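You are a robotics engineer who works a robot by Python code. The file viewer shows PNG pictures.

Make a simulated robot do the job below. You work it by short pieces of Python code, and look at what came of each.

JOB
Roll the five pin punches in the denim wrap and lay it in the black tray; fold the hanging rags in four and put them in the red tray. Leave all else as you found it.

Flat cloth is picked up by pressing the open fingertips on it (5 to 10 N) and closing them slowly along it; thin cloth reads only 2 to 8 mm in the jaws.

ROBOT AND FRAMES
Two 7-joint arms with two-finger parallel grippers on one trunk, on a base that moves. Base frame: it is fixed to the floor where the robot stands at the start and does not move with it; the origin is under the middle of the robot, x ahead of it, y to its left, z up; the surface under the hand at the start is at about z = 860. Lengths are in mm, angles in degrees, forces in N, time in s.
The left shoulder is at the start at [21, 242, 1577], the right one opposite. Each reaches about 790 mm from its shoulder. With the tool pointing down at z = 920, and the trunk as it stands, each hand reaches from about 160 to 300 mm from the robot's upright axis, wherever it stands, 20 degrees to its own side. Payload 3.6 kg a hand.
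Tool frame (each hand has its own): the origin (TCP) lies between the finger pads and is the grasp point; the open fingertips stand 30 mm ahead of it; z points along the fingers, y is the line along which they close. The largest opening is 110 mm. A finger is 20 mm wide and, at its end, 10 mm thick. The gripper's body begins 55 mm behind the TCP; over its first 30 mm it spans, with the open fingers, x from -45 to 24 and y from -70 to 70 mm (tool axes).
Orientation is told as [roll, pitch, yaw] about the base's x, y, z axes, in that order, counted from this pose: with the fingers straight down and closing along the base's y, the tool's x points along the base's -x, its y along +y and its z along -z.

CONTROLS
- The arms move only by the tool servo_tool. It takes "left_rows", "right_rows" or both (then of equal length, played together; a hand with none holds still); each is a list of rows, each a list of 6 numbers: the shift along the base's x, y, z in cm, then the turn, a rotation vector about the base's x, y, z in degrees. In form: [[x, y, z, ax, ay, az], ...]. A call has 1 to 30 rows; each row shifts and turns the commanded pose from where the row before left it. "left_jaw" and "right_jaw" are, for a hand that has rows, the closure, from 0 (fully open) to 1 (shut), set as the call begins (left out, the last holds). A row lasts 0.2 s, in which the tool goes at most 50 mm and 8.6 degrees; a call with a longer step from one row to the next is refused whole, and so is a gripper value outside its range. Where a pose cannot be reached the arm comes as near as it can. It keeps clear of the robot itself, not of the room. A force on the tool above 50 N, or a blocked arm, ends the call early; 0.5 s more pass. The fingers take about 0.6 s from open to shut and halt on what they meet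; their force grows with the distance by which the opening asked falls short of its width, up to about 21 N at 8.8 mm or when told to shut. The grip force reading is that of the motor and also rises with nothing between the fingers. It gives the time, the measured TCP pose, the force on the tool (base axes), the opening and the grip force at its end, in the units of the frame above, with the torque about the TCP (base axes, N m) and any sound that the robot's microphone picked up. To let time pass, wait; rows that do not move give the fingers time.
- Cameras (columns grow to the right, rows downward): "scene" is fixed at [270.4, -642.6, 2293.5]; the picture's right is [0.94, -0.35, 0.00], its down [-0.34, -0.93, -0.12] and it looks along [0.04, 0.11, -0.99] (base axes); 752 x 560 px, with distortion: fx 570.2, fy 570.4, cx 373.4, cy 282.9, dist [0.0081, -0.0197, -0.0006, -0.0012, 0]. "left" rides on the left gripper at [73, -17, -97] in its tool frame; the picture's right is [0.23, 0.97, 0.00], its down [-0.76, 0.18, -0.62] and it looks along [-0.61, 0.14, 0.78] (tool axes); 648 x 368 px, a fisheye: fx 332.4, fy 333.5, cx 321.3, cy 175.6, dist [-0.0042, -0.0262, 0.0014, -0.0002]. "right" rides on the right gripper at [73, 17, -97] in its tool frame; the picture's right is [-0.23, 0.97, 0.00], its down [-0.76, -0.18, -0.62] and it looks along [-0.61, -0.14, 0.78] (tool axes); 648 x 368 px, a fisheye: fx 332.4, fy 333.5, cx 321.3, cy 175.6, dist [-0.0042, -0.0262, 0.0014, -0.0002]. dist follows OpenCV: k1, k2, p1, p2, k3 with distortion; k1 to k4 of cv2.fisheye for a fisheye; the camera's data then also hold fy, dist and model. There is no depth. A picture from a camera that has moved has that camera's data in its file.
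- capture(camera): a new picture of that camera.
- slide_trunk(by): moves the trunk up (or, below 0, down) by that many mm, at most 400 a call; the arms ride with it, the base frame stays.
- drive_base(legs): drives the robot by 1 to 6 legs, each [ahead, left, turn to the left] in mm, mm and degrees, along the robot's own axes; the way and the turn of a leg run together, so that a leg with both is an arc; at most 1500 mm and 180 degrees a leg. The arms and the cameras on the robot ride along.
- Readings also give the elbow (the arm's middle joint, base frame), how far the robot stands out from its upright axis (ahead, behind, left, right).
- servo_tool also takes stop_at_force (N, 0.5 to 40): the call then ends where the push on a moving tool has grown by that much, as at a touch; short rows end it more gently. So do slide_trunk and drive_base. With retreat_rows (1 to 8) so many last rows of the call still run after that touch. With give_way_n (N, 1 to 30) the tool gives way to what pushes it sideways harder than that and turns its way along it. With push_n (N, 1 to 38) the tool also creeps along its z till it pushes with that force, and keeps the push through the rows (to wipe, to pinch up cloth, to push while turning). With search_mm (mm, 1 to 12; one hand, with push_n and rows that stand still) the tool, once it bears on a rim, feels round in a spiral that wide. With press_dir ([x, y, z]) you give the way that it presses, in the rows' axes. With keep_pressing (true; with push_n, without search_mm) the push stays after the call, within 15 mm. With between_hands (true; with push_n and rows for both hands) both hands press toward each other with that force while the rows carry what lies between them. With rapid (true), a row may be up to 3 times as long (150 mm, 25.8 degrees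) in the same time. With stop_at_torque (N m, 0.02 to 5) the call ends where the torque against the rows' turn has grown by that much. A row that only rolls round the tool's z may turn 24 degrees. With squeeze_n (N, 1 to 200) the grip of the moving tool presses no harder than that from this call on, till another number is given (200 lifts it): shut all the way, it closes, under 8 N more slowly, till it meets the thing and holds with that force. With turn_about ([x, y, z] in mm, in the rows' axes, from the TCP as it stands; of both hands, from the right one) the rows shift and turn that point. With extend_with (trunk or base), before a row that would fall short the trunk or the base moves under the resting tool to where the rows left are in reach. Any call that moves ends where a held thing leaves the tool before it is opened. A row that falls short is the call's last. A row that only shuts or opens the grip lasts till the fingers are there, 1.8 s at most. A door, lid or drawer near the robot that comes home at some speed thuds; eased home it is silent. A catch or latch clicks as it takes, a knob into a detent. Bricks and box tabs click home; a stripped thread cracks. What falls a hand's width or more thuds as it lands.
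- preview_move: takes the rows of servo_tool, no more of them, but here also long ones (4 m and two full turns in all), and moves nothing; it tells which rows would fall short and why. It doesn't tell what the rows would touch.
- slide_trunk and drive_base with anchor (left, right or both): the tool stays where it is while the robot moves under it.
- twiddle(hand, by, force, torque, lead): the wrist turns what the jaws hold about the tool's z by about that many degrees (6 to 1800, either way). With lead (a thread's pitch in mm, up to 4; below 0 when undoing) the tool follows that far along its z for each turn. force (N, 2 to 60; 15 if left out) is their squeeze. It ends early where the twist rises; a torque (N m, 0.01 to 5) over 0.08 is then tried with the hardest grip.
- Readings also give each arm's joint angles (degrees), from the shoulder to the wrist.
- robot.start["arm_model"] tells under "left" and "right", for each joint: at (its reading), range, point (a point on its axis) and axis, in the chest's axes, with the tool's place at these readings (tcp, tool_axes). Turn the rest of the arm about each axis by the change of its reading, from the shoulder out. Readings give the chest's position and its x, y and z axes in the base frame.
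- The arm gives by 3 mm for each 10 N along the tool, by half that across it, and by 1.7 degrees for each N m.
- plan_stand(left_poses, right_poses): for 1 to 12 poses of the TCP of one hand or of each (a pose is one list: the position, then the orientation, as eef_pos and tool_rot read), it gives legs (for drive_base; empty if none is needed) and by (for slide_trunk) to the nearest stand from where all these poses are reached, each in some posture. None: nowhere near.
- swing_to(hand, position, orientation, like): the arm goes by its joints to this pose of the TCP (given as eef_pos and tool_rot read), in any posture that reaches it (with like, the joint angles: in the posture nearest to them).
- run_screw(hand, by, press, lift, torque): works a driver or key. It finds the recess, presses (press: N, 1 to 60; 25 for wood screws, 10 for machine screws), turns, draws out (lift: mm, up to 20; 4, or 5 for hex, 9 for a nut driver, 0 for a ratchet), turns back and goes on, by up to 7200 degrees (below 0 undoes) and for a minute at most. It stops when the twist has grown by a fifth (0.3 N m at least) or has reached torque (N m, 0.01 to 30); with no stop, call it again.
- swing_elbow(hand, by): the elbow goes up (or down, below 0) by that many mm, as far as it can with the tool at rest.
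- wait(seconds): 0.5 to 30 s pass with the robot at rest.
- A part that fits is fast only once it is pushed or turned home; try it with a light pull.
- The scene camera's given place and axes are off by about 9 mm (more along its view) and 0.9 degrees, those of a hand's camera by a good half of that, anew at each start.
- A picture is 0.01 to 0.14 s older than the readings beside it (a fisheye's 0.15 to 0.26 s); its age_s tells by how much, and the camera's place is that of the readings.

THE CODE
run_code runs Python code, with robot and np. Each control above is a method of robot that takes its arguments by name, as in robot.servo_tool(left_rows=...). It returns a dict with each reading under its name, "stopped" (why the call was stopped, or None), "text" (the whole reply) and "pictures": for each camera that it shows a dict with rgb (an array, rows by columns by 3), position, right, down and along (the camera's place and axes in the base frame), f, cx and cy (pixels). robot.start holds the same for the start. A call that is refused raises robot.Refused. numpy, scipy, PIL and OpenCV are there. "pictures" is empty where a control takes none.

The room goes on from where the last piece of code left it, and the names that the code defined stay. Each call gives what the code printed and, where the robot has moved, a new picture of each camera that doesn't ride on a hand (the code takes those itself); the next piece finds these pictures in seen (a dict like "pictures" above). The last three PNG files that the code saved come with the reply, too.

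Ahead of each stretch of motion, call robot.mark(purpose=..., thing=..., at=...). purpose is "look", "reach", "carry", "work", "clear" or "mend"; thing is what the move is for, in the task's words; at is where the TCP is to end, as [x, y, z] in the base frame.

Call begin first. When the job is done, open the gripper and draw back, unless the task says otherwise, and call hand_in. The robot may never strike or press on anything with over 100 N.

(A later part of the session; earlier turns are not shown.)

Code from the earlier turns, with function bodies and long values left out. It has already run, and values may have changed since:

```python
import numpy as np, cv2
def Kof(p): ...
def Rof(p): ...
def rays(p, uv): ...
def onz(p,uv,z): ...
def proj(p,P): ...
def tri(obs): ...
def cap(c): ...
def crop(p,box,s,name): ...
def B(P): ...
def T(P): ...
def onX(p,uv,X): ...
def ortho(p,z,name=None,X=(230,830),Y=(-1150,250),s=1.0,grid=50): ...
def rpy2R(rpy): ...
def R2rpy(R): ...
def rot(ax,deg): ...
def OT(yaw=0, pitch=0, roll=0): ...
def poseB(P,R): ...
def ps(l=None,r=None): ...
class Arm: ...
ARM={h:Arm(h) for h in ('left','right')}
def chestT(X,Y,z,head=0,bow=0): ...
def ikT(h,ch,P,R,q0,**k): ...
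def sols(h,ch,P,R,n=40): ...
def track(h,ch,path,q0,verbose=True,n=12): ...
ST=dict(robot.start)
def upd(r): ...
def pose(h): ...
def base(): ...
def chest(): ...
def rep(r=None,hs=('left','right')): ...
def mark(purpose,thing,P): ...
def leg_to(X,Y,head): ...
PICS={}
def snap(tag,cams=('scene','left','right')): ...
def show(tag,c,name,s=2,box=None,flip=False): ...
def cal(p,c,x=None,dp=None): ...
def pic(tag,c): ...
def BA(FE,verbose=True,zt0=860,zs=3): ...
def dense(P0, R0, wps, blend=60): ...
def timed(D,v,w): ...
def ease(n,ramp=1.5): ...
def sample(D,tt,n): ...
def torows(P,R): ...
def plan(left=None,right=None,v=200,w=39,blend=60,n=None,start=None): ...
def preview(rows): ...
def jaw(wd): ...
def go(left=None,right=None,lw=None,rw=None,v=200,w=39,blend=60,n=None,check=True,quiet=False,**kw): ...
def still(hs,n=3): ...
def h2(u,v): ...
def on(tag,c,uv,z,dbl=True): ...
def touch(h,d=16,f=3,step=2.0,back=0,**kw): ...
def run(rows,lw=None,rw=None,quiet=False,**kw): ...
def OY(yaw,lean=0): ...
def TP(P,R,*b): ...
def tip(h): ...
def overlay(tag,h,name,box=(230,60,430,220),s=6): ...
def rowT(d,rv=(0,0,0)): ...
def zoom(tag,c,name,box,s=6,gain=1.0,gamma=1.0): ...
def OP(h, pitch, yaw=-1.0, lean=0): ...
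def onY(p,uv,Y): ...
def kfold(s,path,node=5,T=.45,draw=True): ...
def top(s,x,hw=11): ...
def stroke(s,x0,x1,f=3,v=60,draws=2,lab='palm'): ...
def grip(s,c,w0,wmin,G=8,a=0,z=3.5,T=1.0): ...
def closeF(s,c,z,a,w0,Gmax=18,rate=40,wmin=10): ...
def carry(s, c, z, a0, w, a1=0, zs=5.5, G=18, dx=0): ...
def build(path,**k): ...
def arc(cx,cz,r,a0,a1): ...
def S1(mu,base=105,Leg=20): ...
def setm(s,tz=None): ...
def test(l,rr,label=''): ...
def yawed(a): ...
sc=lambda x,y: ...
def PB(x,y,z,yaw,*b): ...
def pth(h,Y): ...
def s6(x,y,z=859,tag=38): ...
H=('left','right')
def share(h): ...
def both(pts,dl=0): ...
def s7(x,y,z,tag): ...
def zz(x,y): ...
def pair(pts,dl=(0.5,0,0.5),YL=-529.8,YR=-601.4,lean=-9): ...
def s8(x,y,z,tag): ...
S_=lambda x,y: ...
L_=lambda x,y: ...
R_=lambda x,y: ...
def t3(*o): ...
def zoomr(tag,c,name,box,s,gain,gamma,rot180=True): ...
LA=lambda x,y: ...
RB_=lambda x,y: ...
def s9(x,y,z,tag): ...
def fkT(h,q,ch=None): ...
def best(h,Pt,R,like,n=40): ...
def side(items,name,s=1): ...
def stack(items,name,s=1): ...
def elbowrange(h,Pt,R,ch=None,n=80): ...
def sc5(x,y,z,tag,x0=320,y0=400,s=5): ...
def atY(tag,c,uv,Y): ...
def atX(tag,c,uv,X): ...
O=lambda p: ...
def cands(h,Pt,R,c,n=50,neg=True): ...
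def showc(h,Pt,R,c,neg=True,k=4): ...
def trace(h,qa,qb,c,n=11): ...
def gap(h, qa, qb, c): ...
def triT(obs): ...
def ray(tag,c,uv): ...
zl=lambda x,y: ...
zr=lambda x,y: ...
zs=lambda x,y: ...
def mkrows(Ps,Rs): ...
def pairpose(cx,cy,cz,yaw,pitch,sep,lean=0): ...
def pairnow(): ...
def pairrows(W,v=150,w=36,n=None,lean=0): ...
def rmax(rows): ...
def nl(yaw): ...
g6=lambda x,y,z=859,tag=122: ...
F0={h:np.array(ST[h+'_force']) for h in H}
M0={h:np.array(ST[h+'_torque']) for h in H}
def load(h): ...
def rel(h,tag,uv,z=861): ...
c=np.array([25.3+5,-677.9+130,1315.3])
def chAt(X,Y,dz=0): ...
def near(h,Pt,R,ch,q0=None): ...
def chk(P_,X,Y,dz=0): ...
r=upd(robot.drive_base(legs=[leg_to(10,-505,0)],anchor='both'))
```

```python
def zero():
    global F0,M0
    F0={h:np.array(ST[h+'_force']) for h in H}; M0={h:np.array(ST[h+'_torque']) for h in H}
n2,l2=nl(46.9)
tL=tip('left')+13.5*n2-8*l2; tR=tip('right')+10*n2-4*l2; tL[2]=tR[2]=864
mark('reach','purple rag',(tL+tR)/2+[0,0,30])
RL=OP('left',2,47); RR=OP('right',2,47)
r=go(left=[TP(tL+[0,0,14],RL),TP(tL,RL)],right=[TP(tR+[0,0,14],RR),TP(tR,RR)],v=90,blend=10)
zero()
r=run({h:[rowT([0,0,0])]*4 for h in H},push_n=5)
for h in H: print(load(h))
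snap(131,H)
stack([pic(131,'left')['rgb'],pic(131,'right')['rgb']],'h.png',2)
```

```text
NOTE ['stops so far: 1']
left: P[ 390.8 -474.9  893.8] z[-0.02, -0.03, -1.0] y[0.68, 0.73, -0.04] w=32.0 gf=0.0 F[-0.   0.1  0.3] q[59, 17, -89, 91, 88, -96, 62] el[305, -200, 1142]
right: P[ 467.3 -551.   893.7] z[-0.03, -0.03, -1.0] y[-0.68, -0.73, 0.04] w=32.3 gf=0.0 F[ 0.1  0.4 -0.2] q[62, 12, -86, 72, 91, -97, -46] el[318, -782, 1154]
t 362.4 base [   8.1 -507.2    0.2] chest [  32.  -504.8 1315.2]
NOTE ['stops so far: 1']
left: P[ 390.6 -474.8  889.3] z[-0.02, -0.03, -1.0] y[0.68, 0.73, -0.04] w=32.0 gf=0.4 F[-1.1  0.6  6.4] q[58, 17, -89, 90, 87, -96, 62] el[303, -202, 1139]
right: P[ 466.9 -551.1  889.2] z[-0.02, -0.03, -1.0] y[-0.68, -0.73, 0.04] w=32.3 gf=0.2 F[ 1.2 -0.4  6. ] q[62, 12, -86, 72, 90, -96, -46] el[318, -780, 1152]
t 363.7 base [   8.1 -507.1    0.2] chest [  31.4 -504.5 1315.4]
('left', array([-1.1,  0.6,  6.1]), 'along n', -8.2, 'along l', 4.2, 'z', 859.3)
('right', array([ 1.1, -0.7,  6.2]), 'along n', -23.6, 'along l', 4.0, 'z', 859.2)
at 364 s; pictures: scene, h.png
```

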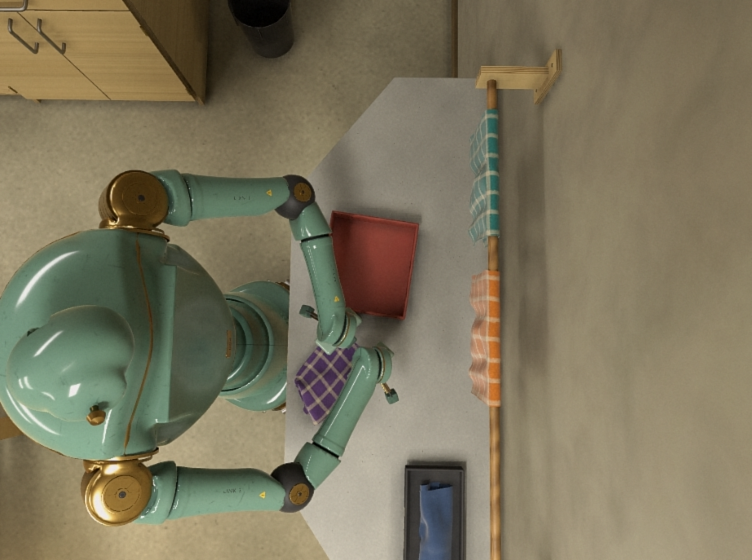

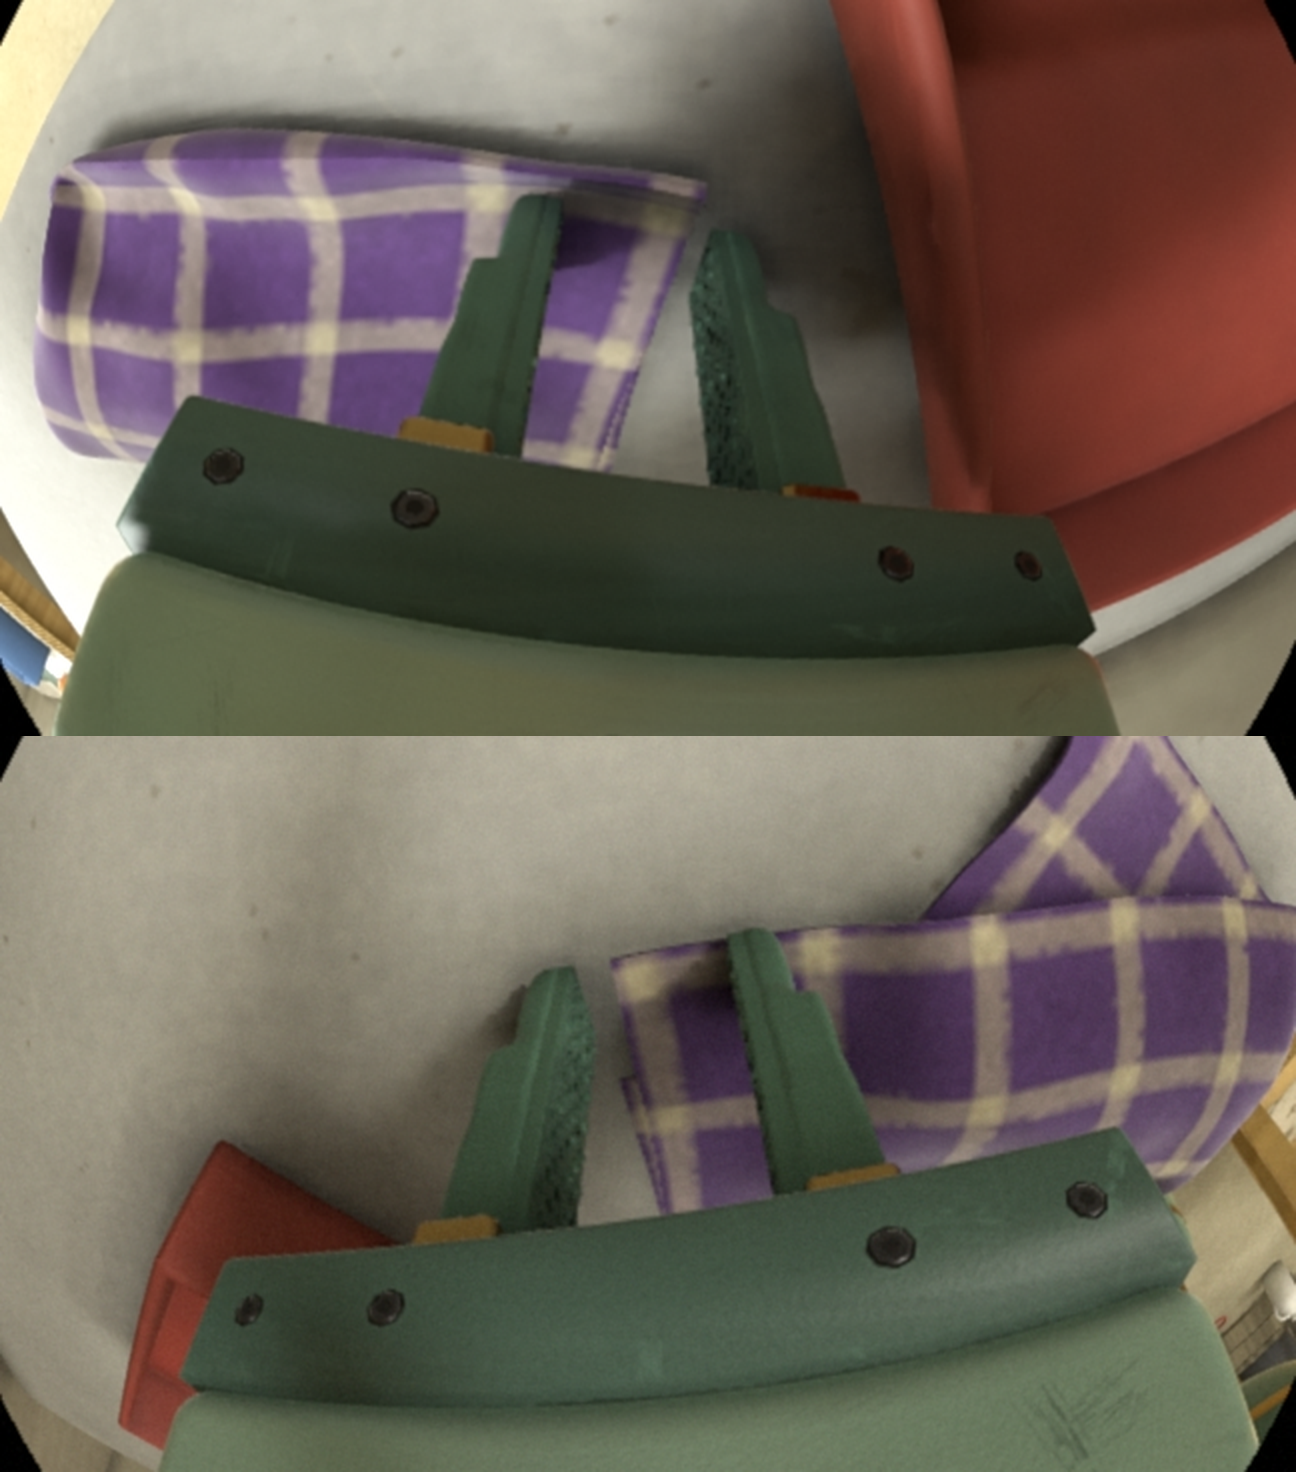

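```python
tL=tip('left'); tR=tip('right')
RR=OP('right',5.5,47)
tR2=tR+29*l2+[0,0,3.6]-1.0*n2
mark('work','purple rag',(tL+tR)/2+29*l2+[0,0,30])
r=go(left=[TP(tL+29*l2+[0,0,-1.0],pose('left')[1])],right=[TP(tR+[0,0,3.6]+2*l2,OP('right',3,47)),TP(tR2,RR)],v=30,blend=2,n=7)
for h in H: print(load(h))
snap(132,H)
stack([pic(132,'left')['rgb'],pic(132,'right')['rgb']],'h.png',2)
```

```text
NOTE ['stops so far: 1']
left: P[ 370.7 -456.1  889.4] z[-0.02, -0.03, -1.0] y[0.68, 0.73, -0.04] w=32.0 gf=0.2 F[ 1.5 -1.2  8. ] q[58, 21, -90, 97, 86, -96, 65] el[296, -178, 1138]
right: P[ 446.3 -531.1  890.6] z[-0.06, -0.07, -1.0] y[-0.68, -0.73, 0.09] w=32.3 gf=0.0 F[ 1.4 -0.9  1.3] q[62, 8, -88, 72, 93, -100, -40] el[319, -762, 1152]
t 365.4 base [   8.1 -507.2    0.2] chest [  31.8 -504.7 1315.2]
('left', array([ 1.6, -1.3,  7.7]), 'along n', -18.4, 'along l', 9.9, 'z', 859.4)
('right', array([ 1.3, -1.2,  1.5]), 'along n', 33.9, 'along l', 34.8, 'z', 860.7)
at 365 s; pictures: scene, h.png
```

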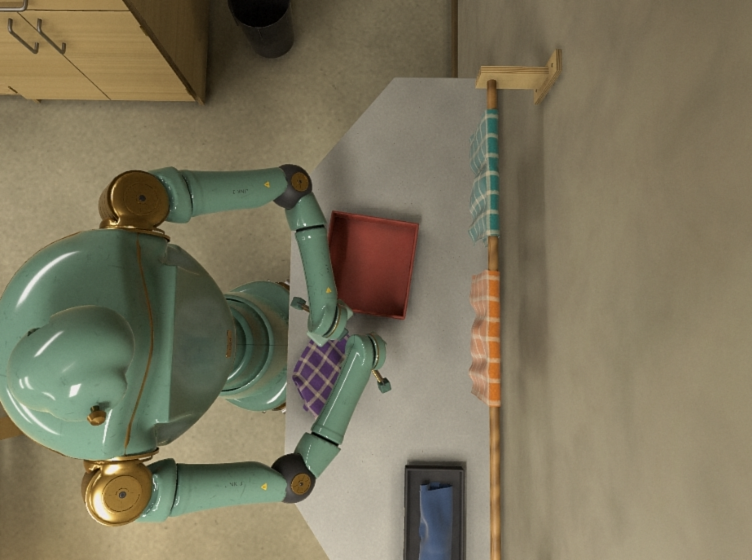

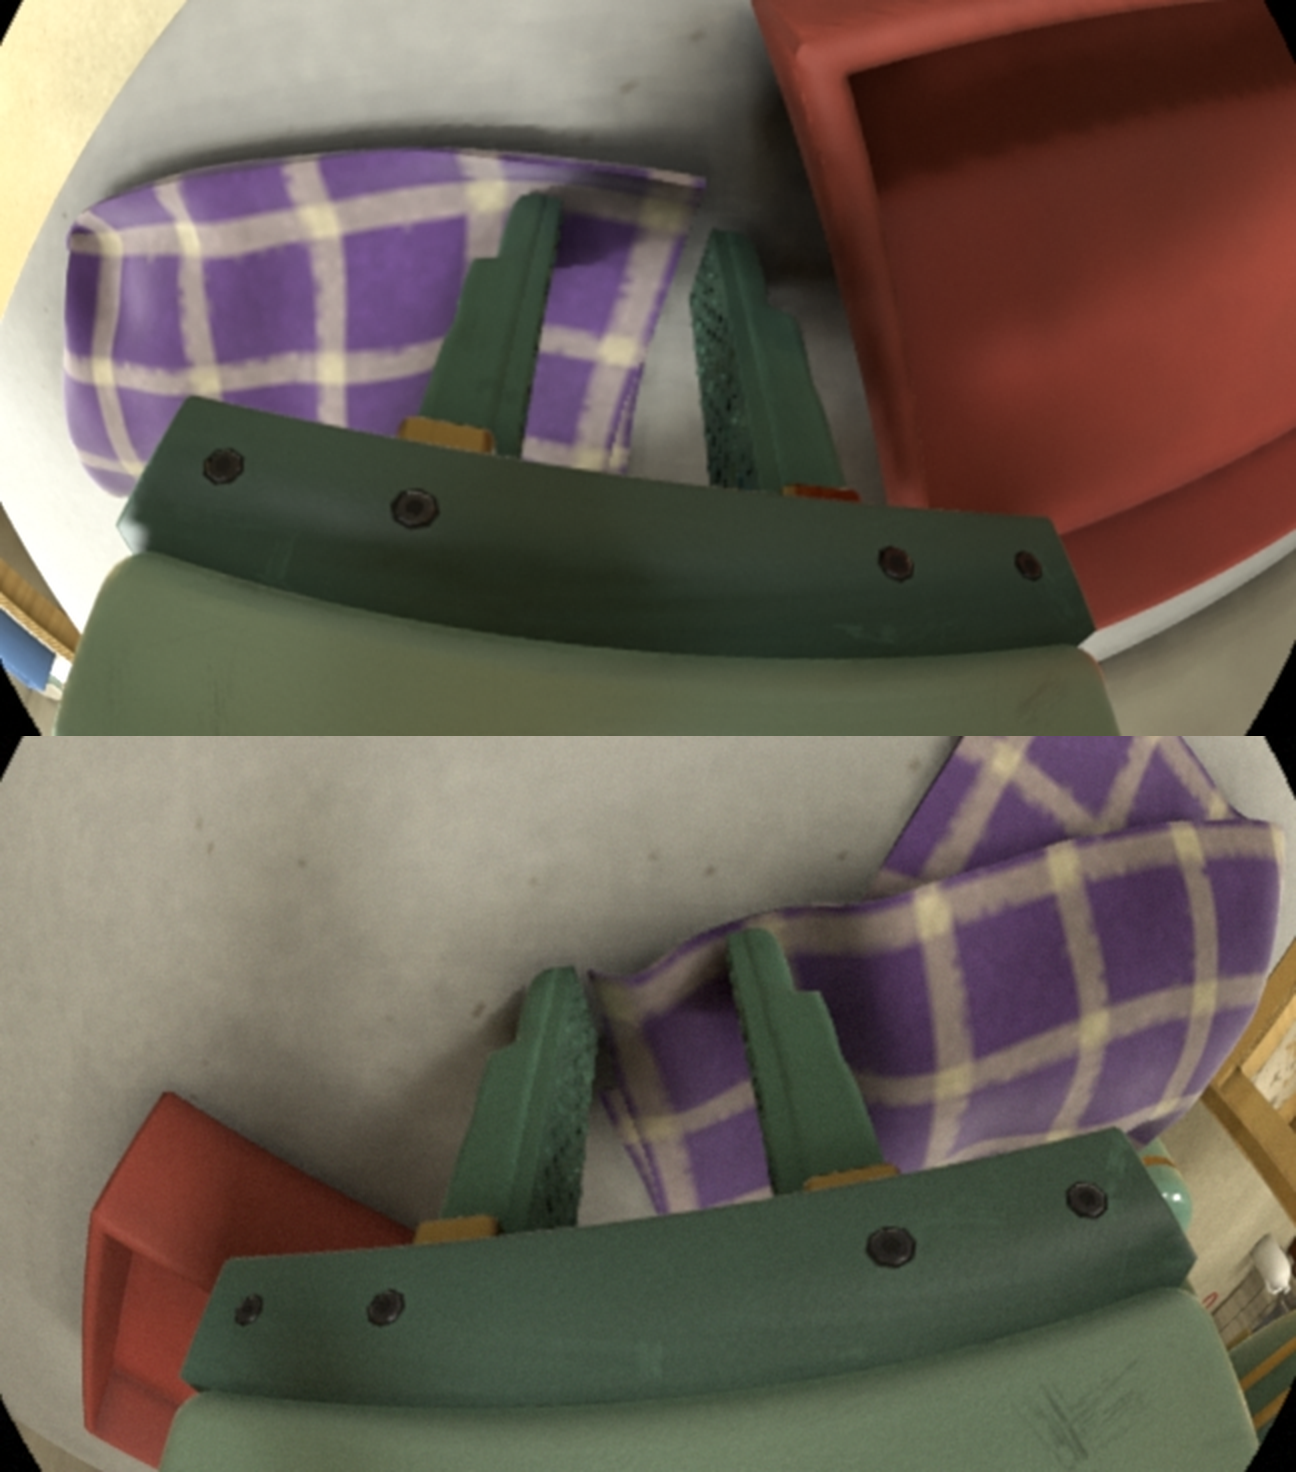

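```python
for t in range(108,133):
    for c in ('left','right','scene'):
        if (t,c) in PICS:
            s=PICS[t,c]['st']; print(t,s['t'],s['left_gripper_width'],s['left_finger_force'],s['right_gripper_width'],s['right_finger_force'],np.round(T(s['left_eef_pos'])),np.round(T(s['right_eef_pos']))); break
zoom(132,'right','z.png',(250,70,450,245),6,gamma=0.7)
im=[pic(t,c)['rgb'] for t in (123,124) for c in H if (t,c) in PICS]
stack(im,'h.png',1.5)
```

```text
108 293.5 91.7 0.0 16.8 20.8 [ 421. -694.  952.] [ 476. -869.  969.]
109 297.0 91.7 0.0 16.8 20.9 [ 421. -694.  952.] [ 626. -938.  934.]
110 298.6 91.7 0.0 17.2 20.8 [ 421. -694.  952.] [ 643. -939.  954.]
111 300.8 91.7 0.0 16.8 20.3 [ 421. -694.  952.] [ 591. -939.  918.]
112 303.8 91.7 0.0 47.9 0.3 [ 420. -694.  952.] [ 599. -939.  916.]
113 305.8 91.7 0.1 47.9 0.0 [ 420. -694.  952.] [ 508. -931.  996.]
114 308.8 70.0 0.0 47.9 0.1 [ 560. -625. 1276.] [ 508. -931.  995.]
115 312.8 70.0 0.0 47.9 0.0 [ 561. -625. 1276.] [ 568. -935. 1255.]
116 314.7 59.7 0.1 60.1 0.1 [ 662. -688. 1277.] [ 664. -883. 1275.]
117 317.9 20.8 7.6 21.8 7.7 [ 662. -687. 1276.] [ 663. -883. 1275.]
118 320.2 2.6 8.0 11.2 8.4 [ 639. -687. 1278.] [ 641. -883. 1276.]
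119 322.2 2.3 21.2 9.6 21.3 [ 640. -688. 1277.] [ 640. -883. 1276.]
120 326.6 2.3 21.4 9.2 20.8 [ 467. -485. 1067.] [ 617. -611. 1066.]
121 330.2 2.3 21.3 9.2 21.1 [ 354. -638.  896.] [ 504. -764.  895.]
122 331.8 40.3 0.1 40.3 0.0 [ 344. -651.  919.] [ 493. -776.  920.]
123 335.1 36.3 0.0 36.3 0.3 [ 516. -578.  895.] [ 433. -679.  894.]
124 343.9 3.3 3.4 5.0 2.2 [ 513. -582.  890.] [ 432. -678.  891.]
125 347.2 3.0 2.9 2.3 20.9 [ 508. -576. 1035.] [ 433. -681. 1035.]
126 347.2 3.0 2.9 2.3 20.9 [ 508. -576. 1035.] [ 433. -681. 1035.]
127 351.6 3.0 3.0 2.3 20.9 [ 450. -524.  899.] [ 371. -624.  899.]
128 353.5 3.0 2.4 2.3 20.9 [ 373. -467.  899.] [ 293. -567.  899.]
129 357.2 32.0 0.0 32.3 0.0 [ 376. -480.  934.] [ 459. -556.  934.]
130 361.3 32.0 0.0 32.3 0.1 [ 376. -479.  935.] [ 457. -556.  935.]
131 363.7 32.0 0.4 32.3 0.2 [ 391. -475.  889.] [ 467. -551.  889.]
132 365.4 32.0 0.2 32.3 0.0 [ 371. -456.  889.] [ 446. -531.  891.]
at 365 s; pictures: z.png
```

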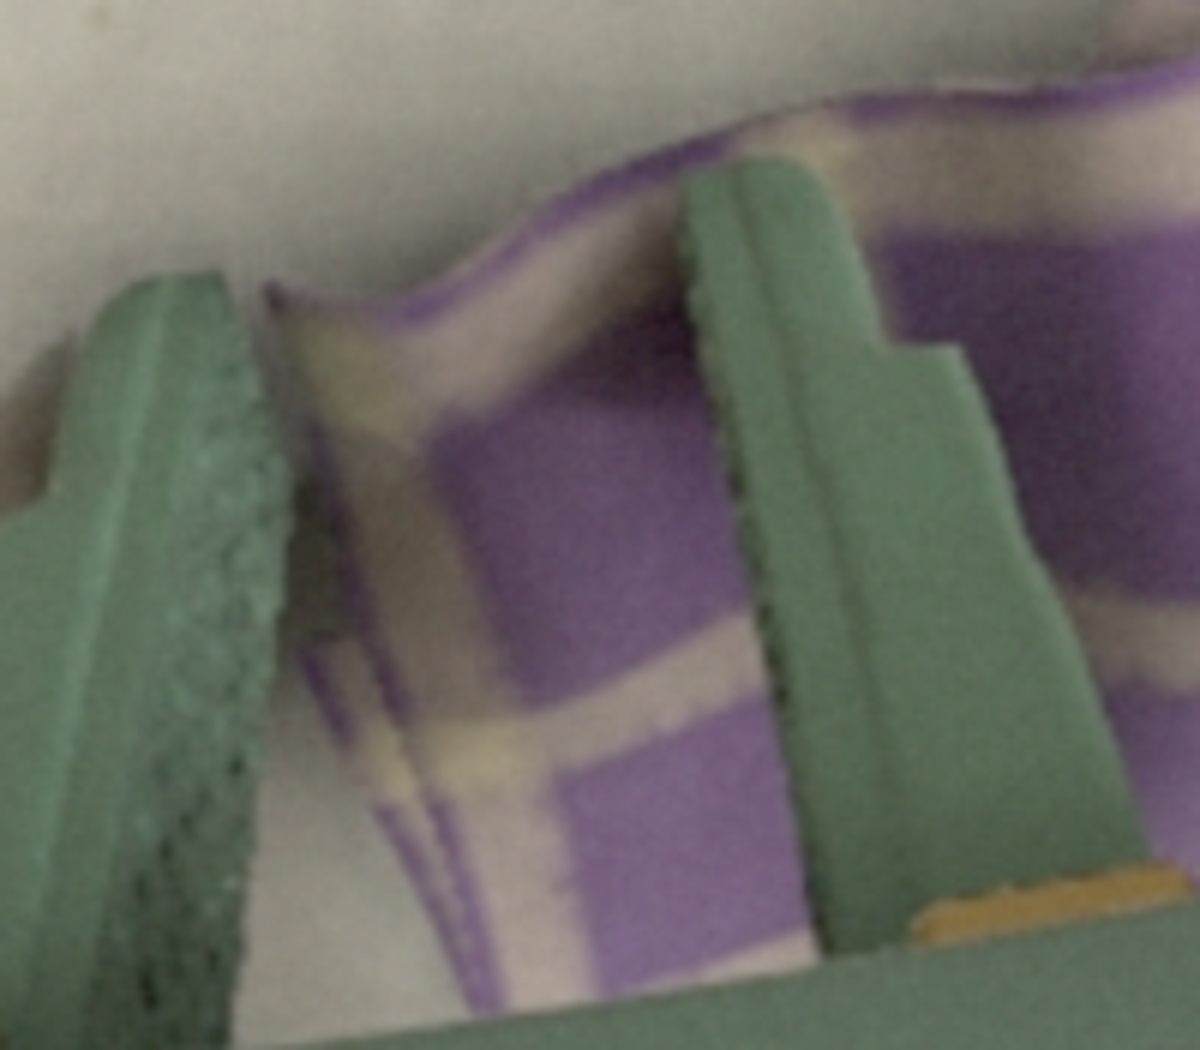

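```python
mark('mend','purple rag',pose('right')[0]-14*n2)
rv=l2*(-3.0)
r=run({'right':[rowT([0,0,-0.8],rv/2),rowT([0,0,-0.8],rv/2),rowT([0,0,0])]},push_n=6,quiet=True); print(load('right'),pose('right')[1][:,1].round(3))
for wd,sh in ((22,5),(12,5),(0,4)):
    r=run({'right':[rowT(-sh*n2)]+([rowT([0,0,0])] if wd==0 else [])},rw=wd,quiet=True); print(wd,ST['t'],ST['right_gripper_width'],ST['right_finger_force'],load('right'))
    snap(133+(wd==0),['right'])
snap(134,H)
stack([pic(133,'right')['rgb'],pic(134,'right')['rgb']],'h.png',2)
```

```text
NOTE ['stops so far: 1']
('right', array([-2.1, -2.6,  5.9]), 'along n', -0.6, 'along l', 4.1, 'z', 859.4) [-0.7 -0.7  0. ]
NOTE ['stops so far: 1']
22 367.2 21.4 0.0 ('right', array([1. , 0.8, 5.7]), 'along n', -12.8, 'along l', -0.9, 'z', 859.5)
NOTE ['stops so far: 1']
12 367.9 11.2 0.0 ('right', array([1.2, 0.5, 5.9]), 'along n', -7.8, 'along l', 2.7, 'z', 859.8)
NOTE ['stops so far: 1']
0 368.7 3.6 6.0 ('right', array([0.6, 0.6, 6.2]), 'along n', -4.1, 'along l', -0.2, 'z', 859.9)
at 369 s; pictures: scene, h.png
```

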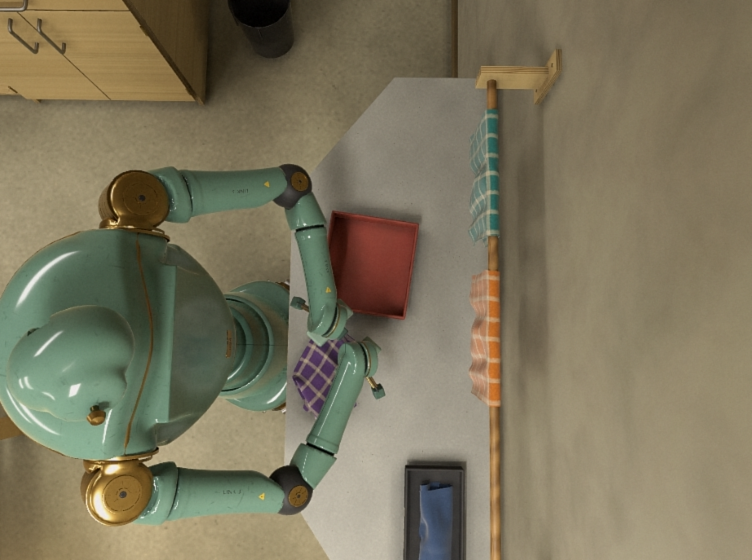

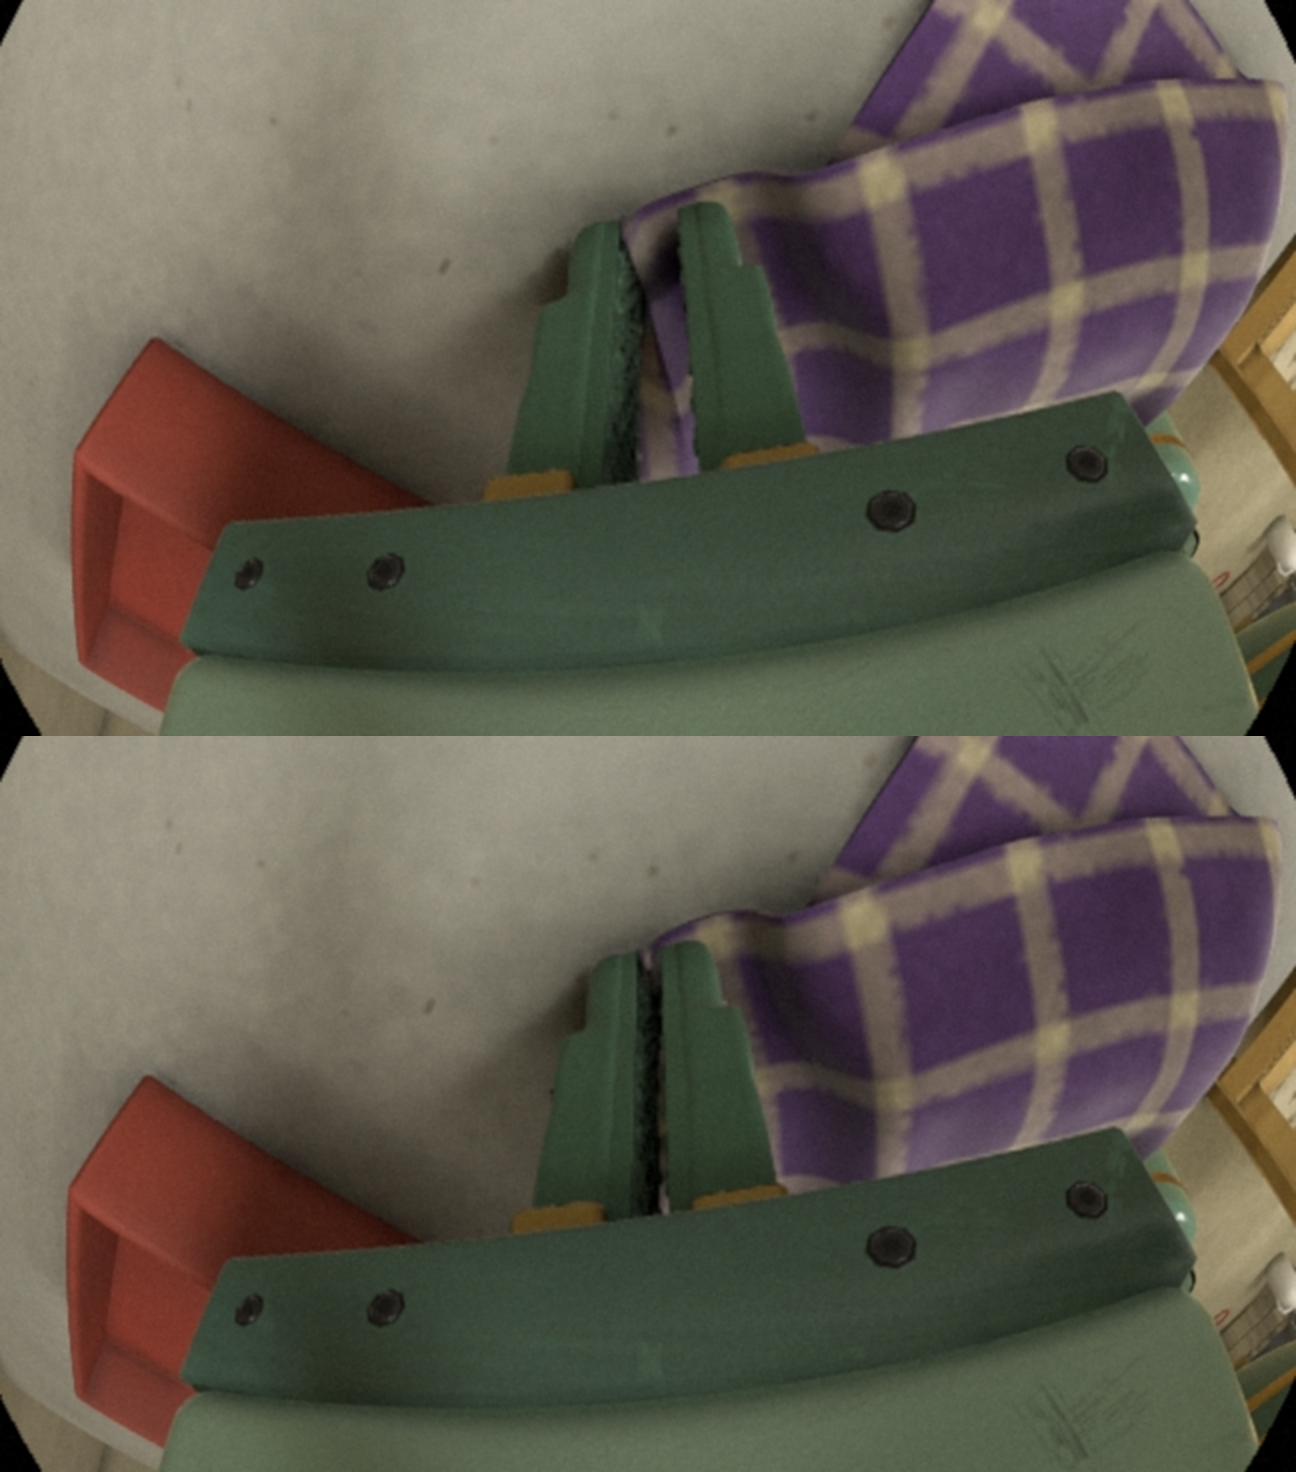

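```python
tL=tip('left'); tR=tip('right')
mark('mend','purple rag',pose('left')[0]-31*l2)
rowsR=plan(right=[TP(tR+[0,0,12],OP('right',2.5,47,-10)),TP(tR+[0,0,16],OP('right',2.5,47,-22))],n=6,blend=3)['right']+[rowT([0,0,0])]*2
rowsL=[rowT([0,0,0.3])]*2+[rowT(-x*l2) for x in (3,6,7,7,5,3)]
rows={'left':rowsL,'right':rowsR}; print(preview(rows))
r=run(rows)
snap(135)
stack([pic(135,'left')['rgb'],pic(135,'right')['rgb']],'h.png',2)
```

```text
every row is in reach
NOTE ['stops so far: 1']
left: P[ 391.7 -476.3  889.3] z[-0.03, -0.03, -1.0] y[0.68, 0.73, -0.04] w=32.0 gf=0.1 F[-1.   1.4  7. ] q[59, 16, -90, 90, 88, -96, 62] el[304, -204, 1140]
right: P[ 444.5 -548.3  901.6] z[-0.3, 0.22, -0.93] y[-0.68, -0.73, 0.05] w=3.0 gf=5.4 F[ 0.2  0.1 -0.3] q[59, 15, -78, 68, 110, -97, -58] el[310, -797, 1144]
t 370.6 base [   8.1 -507.1    0.2] chest [  31.7 -504.5 1315.2]
at 371 s; pictures: scene, h.png
```

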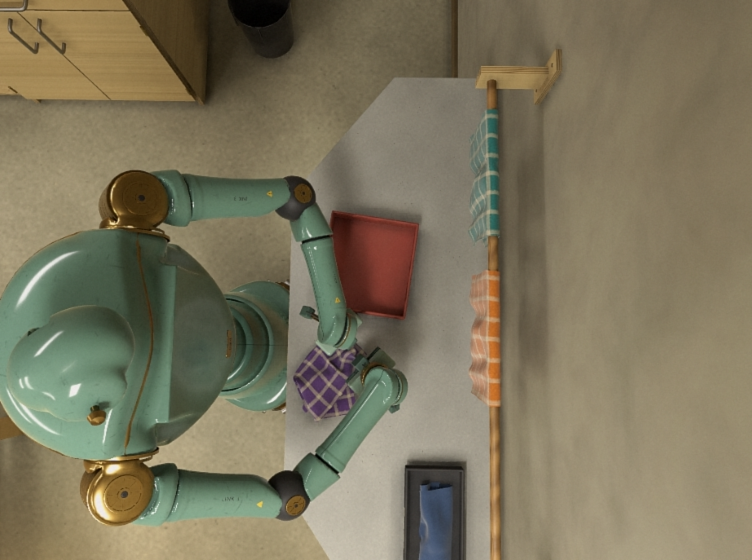

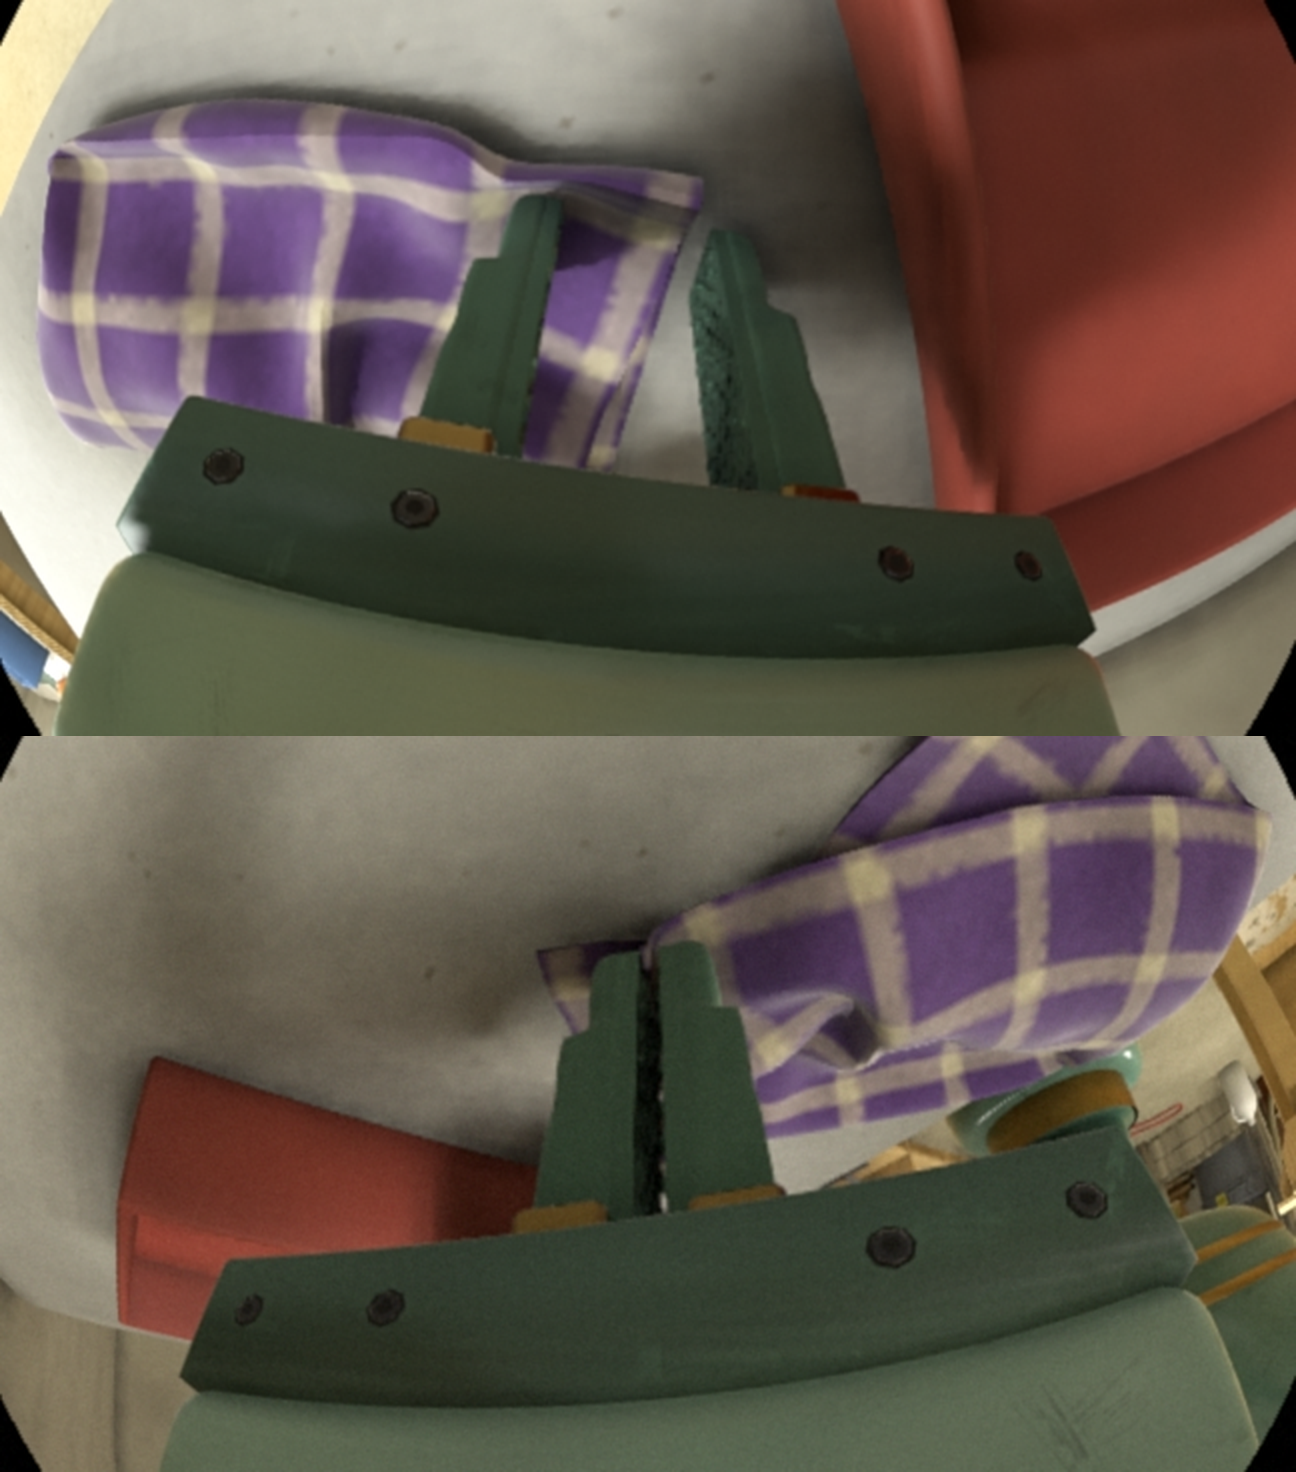

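```python
def rel(h,tag,uv,z=861,yaw=47):
    P=on(tag,h,uv,z); n_,l_=nl(yaw)
    for u,q in zip(uv,P): print(h,u,q.round(1),'n',round(float((q-tip(h))@n_),1),'l',round(float((q-tip(h))@l_),1))
rel('right',135,[(538,952-736),(572,1030-736),(640,940-736)],860)
rel('left',135,[(702,178),(660,300),(615,455)],861)
print(tip('left'),tip('right'))
```

```text
right (538, 216) [ 458.6 -528.9  860. ] n 25.1 l -8.2
right (572, 294) [ 436.3 -505.7  860. ] n 26.8 l 23.9
right (640, 204) [ 439.5 -542.8  860. ] n 1.9 l -3.7
left (702, 178) [ 385.9 -455.   861. ] n 12.7 l 18.7
left (660, 300) [ 408.7 -478.   861. ] n 11.5 l -13.7
left (615, 455) [ 449.  -515.2  861. ] n 11.7 l -68.5
[ 390.9 -477.   859.3] [ 435.5 -541.6  873.8]
at 371 s; pictures: none, as the robot has not moved
```

```python
tL=tip('left'); tR=tip('right')
mark('mend','purple rag',[tR[0],tR[1],893])
rowsL=plan(left=[TP(tL+[0,0,16]+3*l2,OP('left',2,47)),TP(tL+[0,0,22]+25*l2-1*n2,OP('left',2,47))],n=5,blend=8)['left']+[rowT([0,0,0])]*3
rowsR=[rowT([0,0,0])]*2+plan(right=[TP([tR[0],tR[1],863],OP('right',2.5,47,0))],n=6)['right']
rows={'left':rowsL,'right':rowsR}; print(preview(rows))
r=run(rows)
snap(136)
stack([pic(136,'left')['rgb'],pic(136,'right')['rgb']],'h.png',2)
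zoom(136,'scene','z.png',(270,290,450,470),5)
```

```text
every row is in reach
NOTE ['stops so far: 1']
left: P[ 373.4 -459.9  908.6] z[-0.02, -0.02, -1.0] y[0.68, 0.73, -0.03] w=32.0 gf=0.1 F[-0.  -0.2  0.1] q[60, 21, -90, 99, 89, -99, 67] el[304, -180, 1149]
right: P[ 436.6 -541.2  893.1] z[-0.03, -0.03, -1.0] y[-0.68, -0.73, 0.05] w=3.0 gf=5.0 F[0.1 0.5 0.1] q[61, 13, -88, 79, 91, -98, -39] el[315, -786, 1150]
t 372.9 base [   8.1 -507.1    0.2] chest [  31.8 -504.6 1315.1]
at 373 s; pictures: scene, h.png, z.png
```

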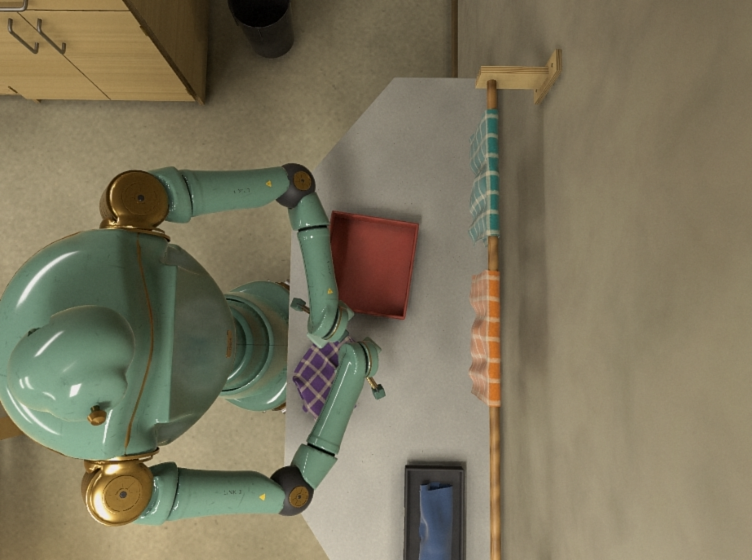

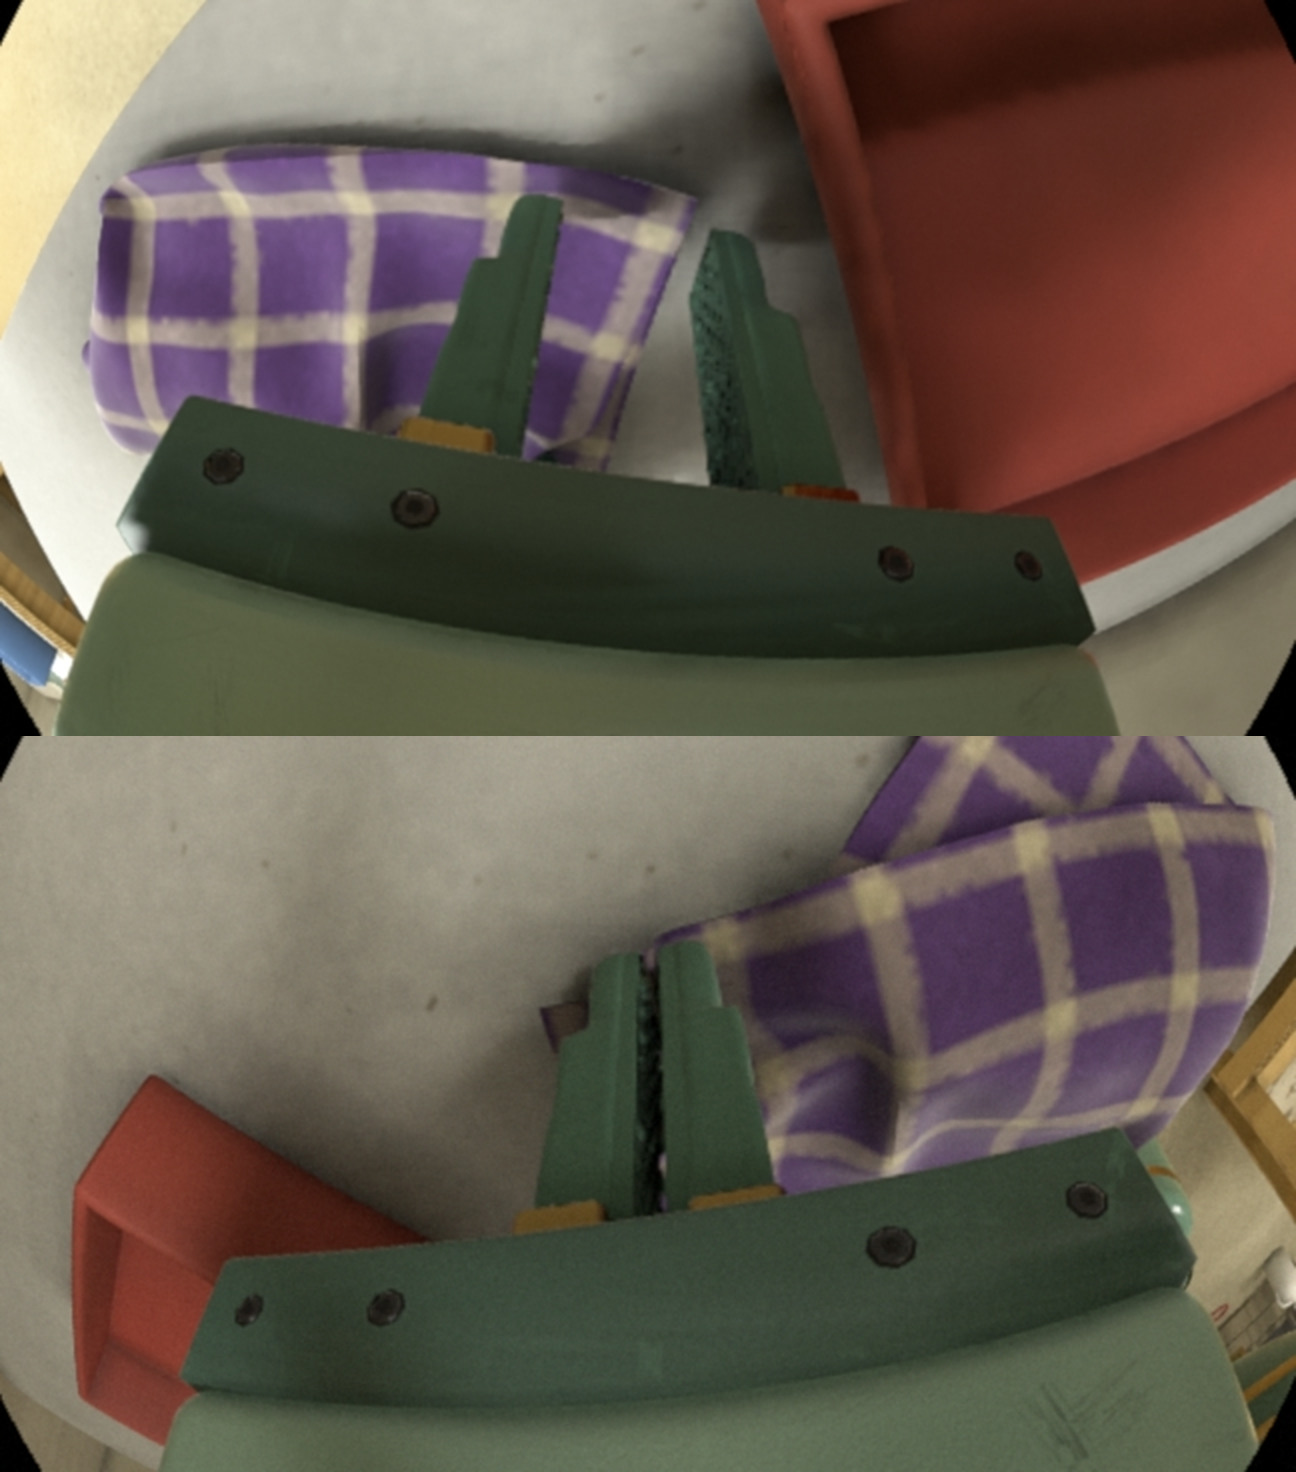

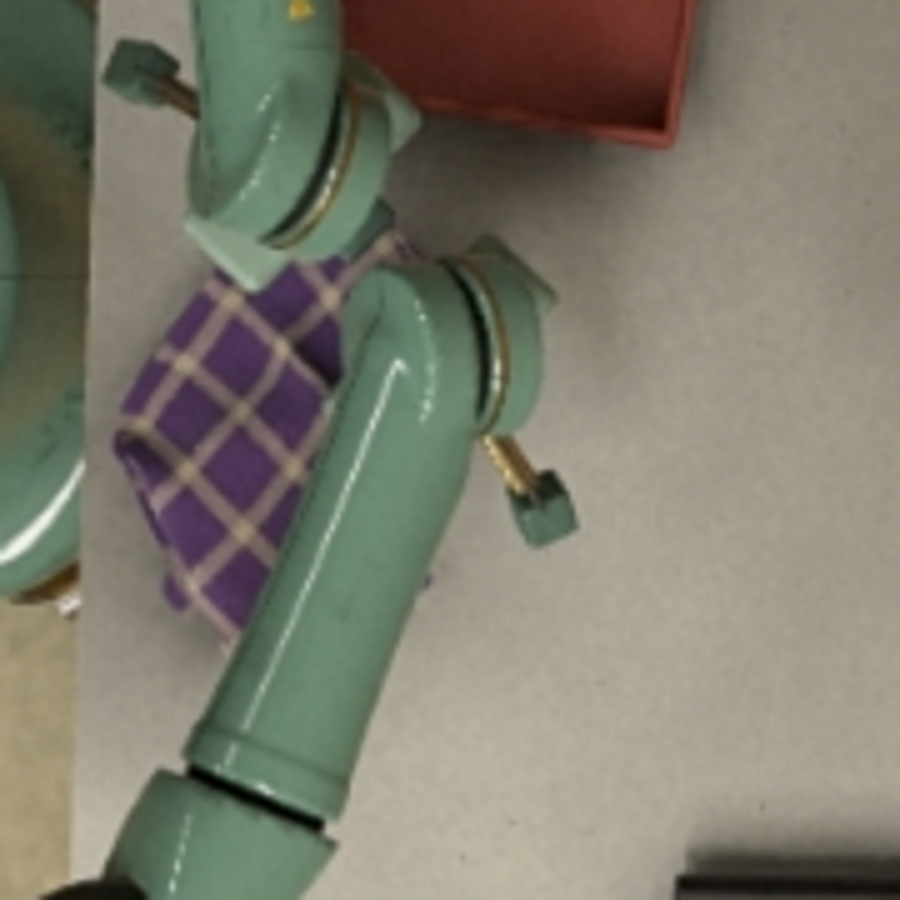

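```python
rel('right',136,[(540,1008-736),(553,1050-736),(585,1001-736),(660,935-736)],860)
rel('left',136,[(697,200),(655,236),(610,345),(640,345),(605,465),(505,160)],862)
print(pairnow())
zoom(136,'right','z.png',(250,70,470,245),6,gamma=0.7)
zoom(136,'left','z2.png',(160,60,380,245),6,gamma=0.9)
```

```text
right (540, 272) [ 455.5 -523.2  860. ] n 27.4 l -1.6
right (553, 314) [ 447.2 -514.5  860. ] n 28.0 l 10.4
right (585, 265) [ 447.7 -530.2  860. ] n 16.9 l -0.7
right (660, 199) [ 442.7 -553.   860. ] n -3.2 l -12.6
left (697, 200) [ 380.2 -445.4  862. ] n 16.2 l 5.0
left (655, 236) [ 384.  -459.4  862. ] n 8.6 l -7.3
left (610, 345) [ 408.1 -487.7  862. ] n 4.4 l -44.3
left (640, 345) [ 412.2 -480.2  862. ] n 12.6 l -42.2
left (605, 465) [ 450.3 -516.   862. ] n 12.4 l -94.5
left (505, 160) [ 347.5 -480.3  862. ] n -31.6 l 5.1
[ 404.2 -501.4  870.9   37.7    2.2  104. ]
at 373 s; pictures: z.png, z2.png
```

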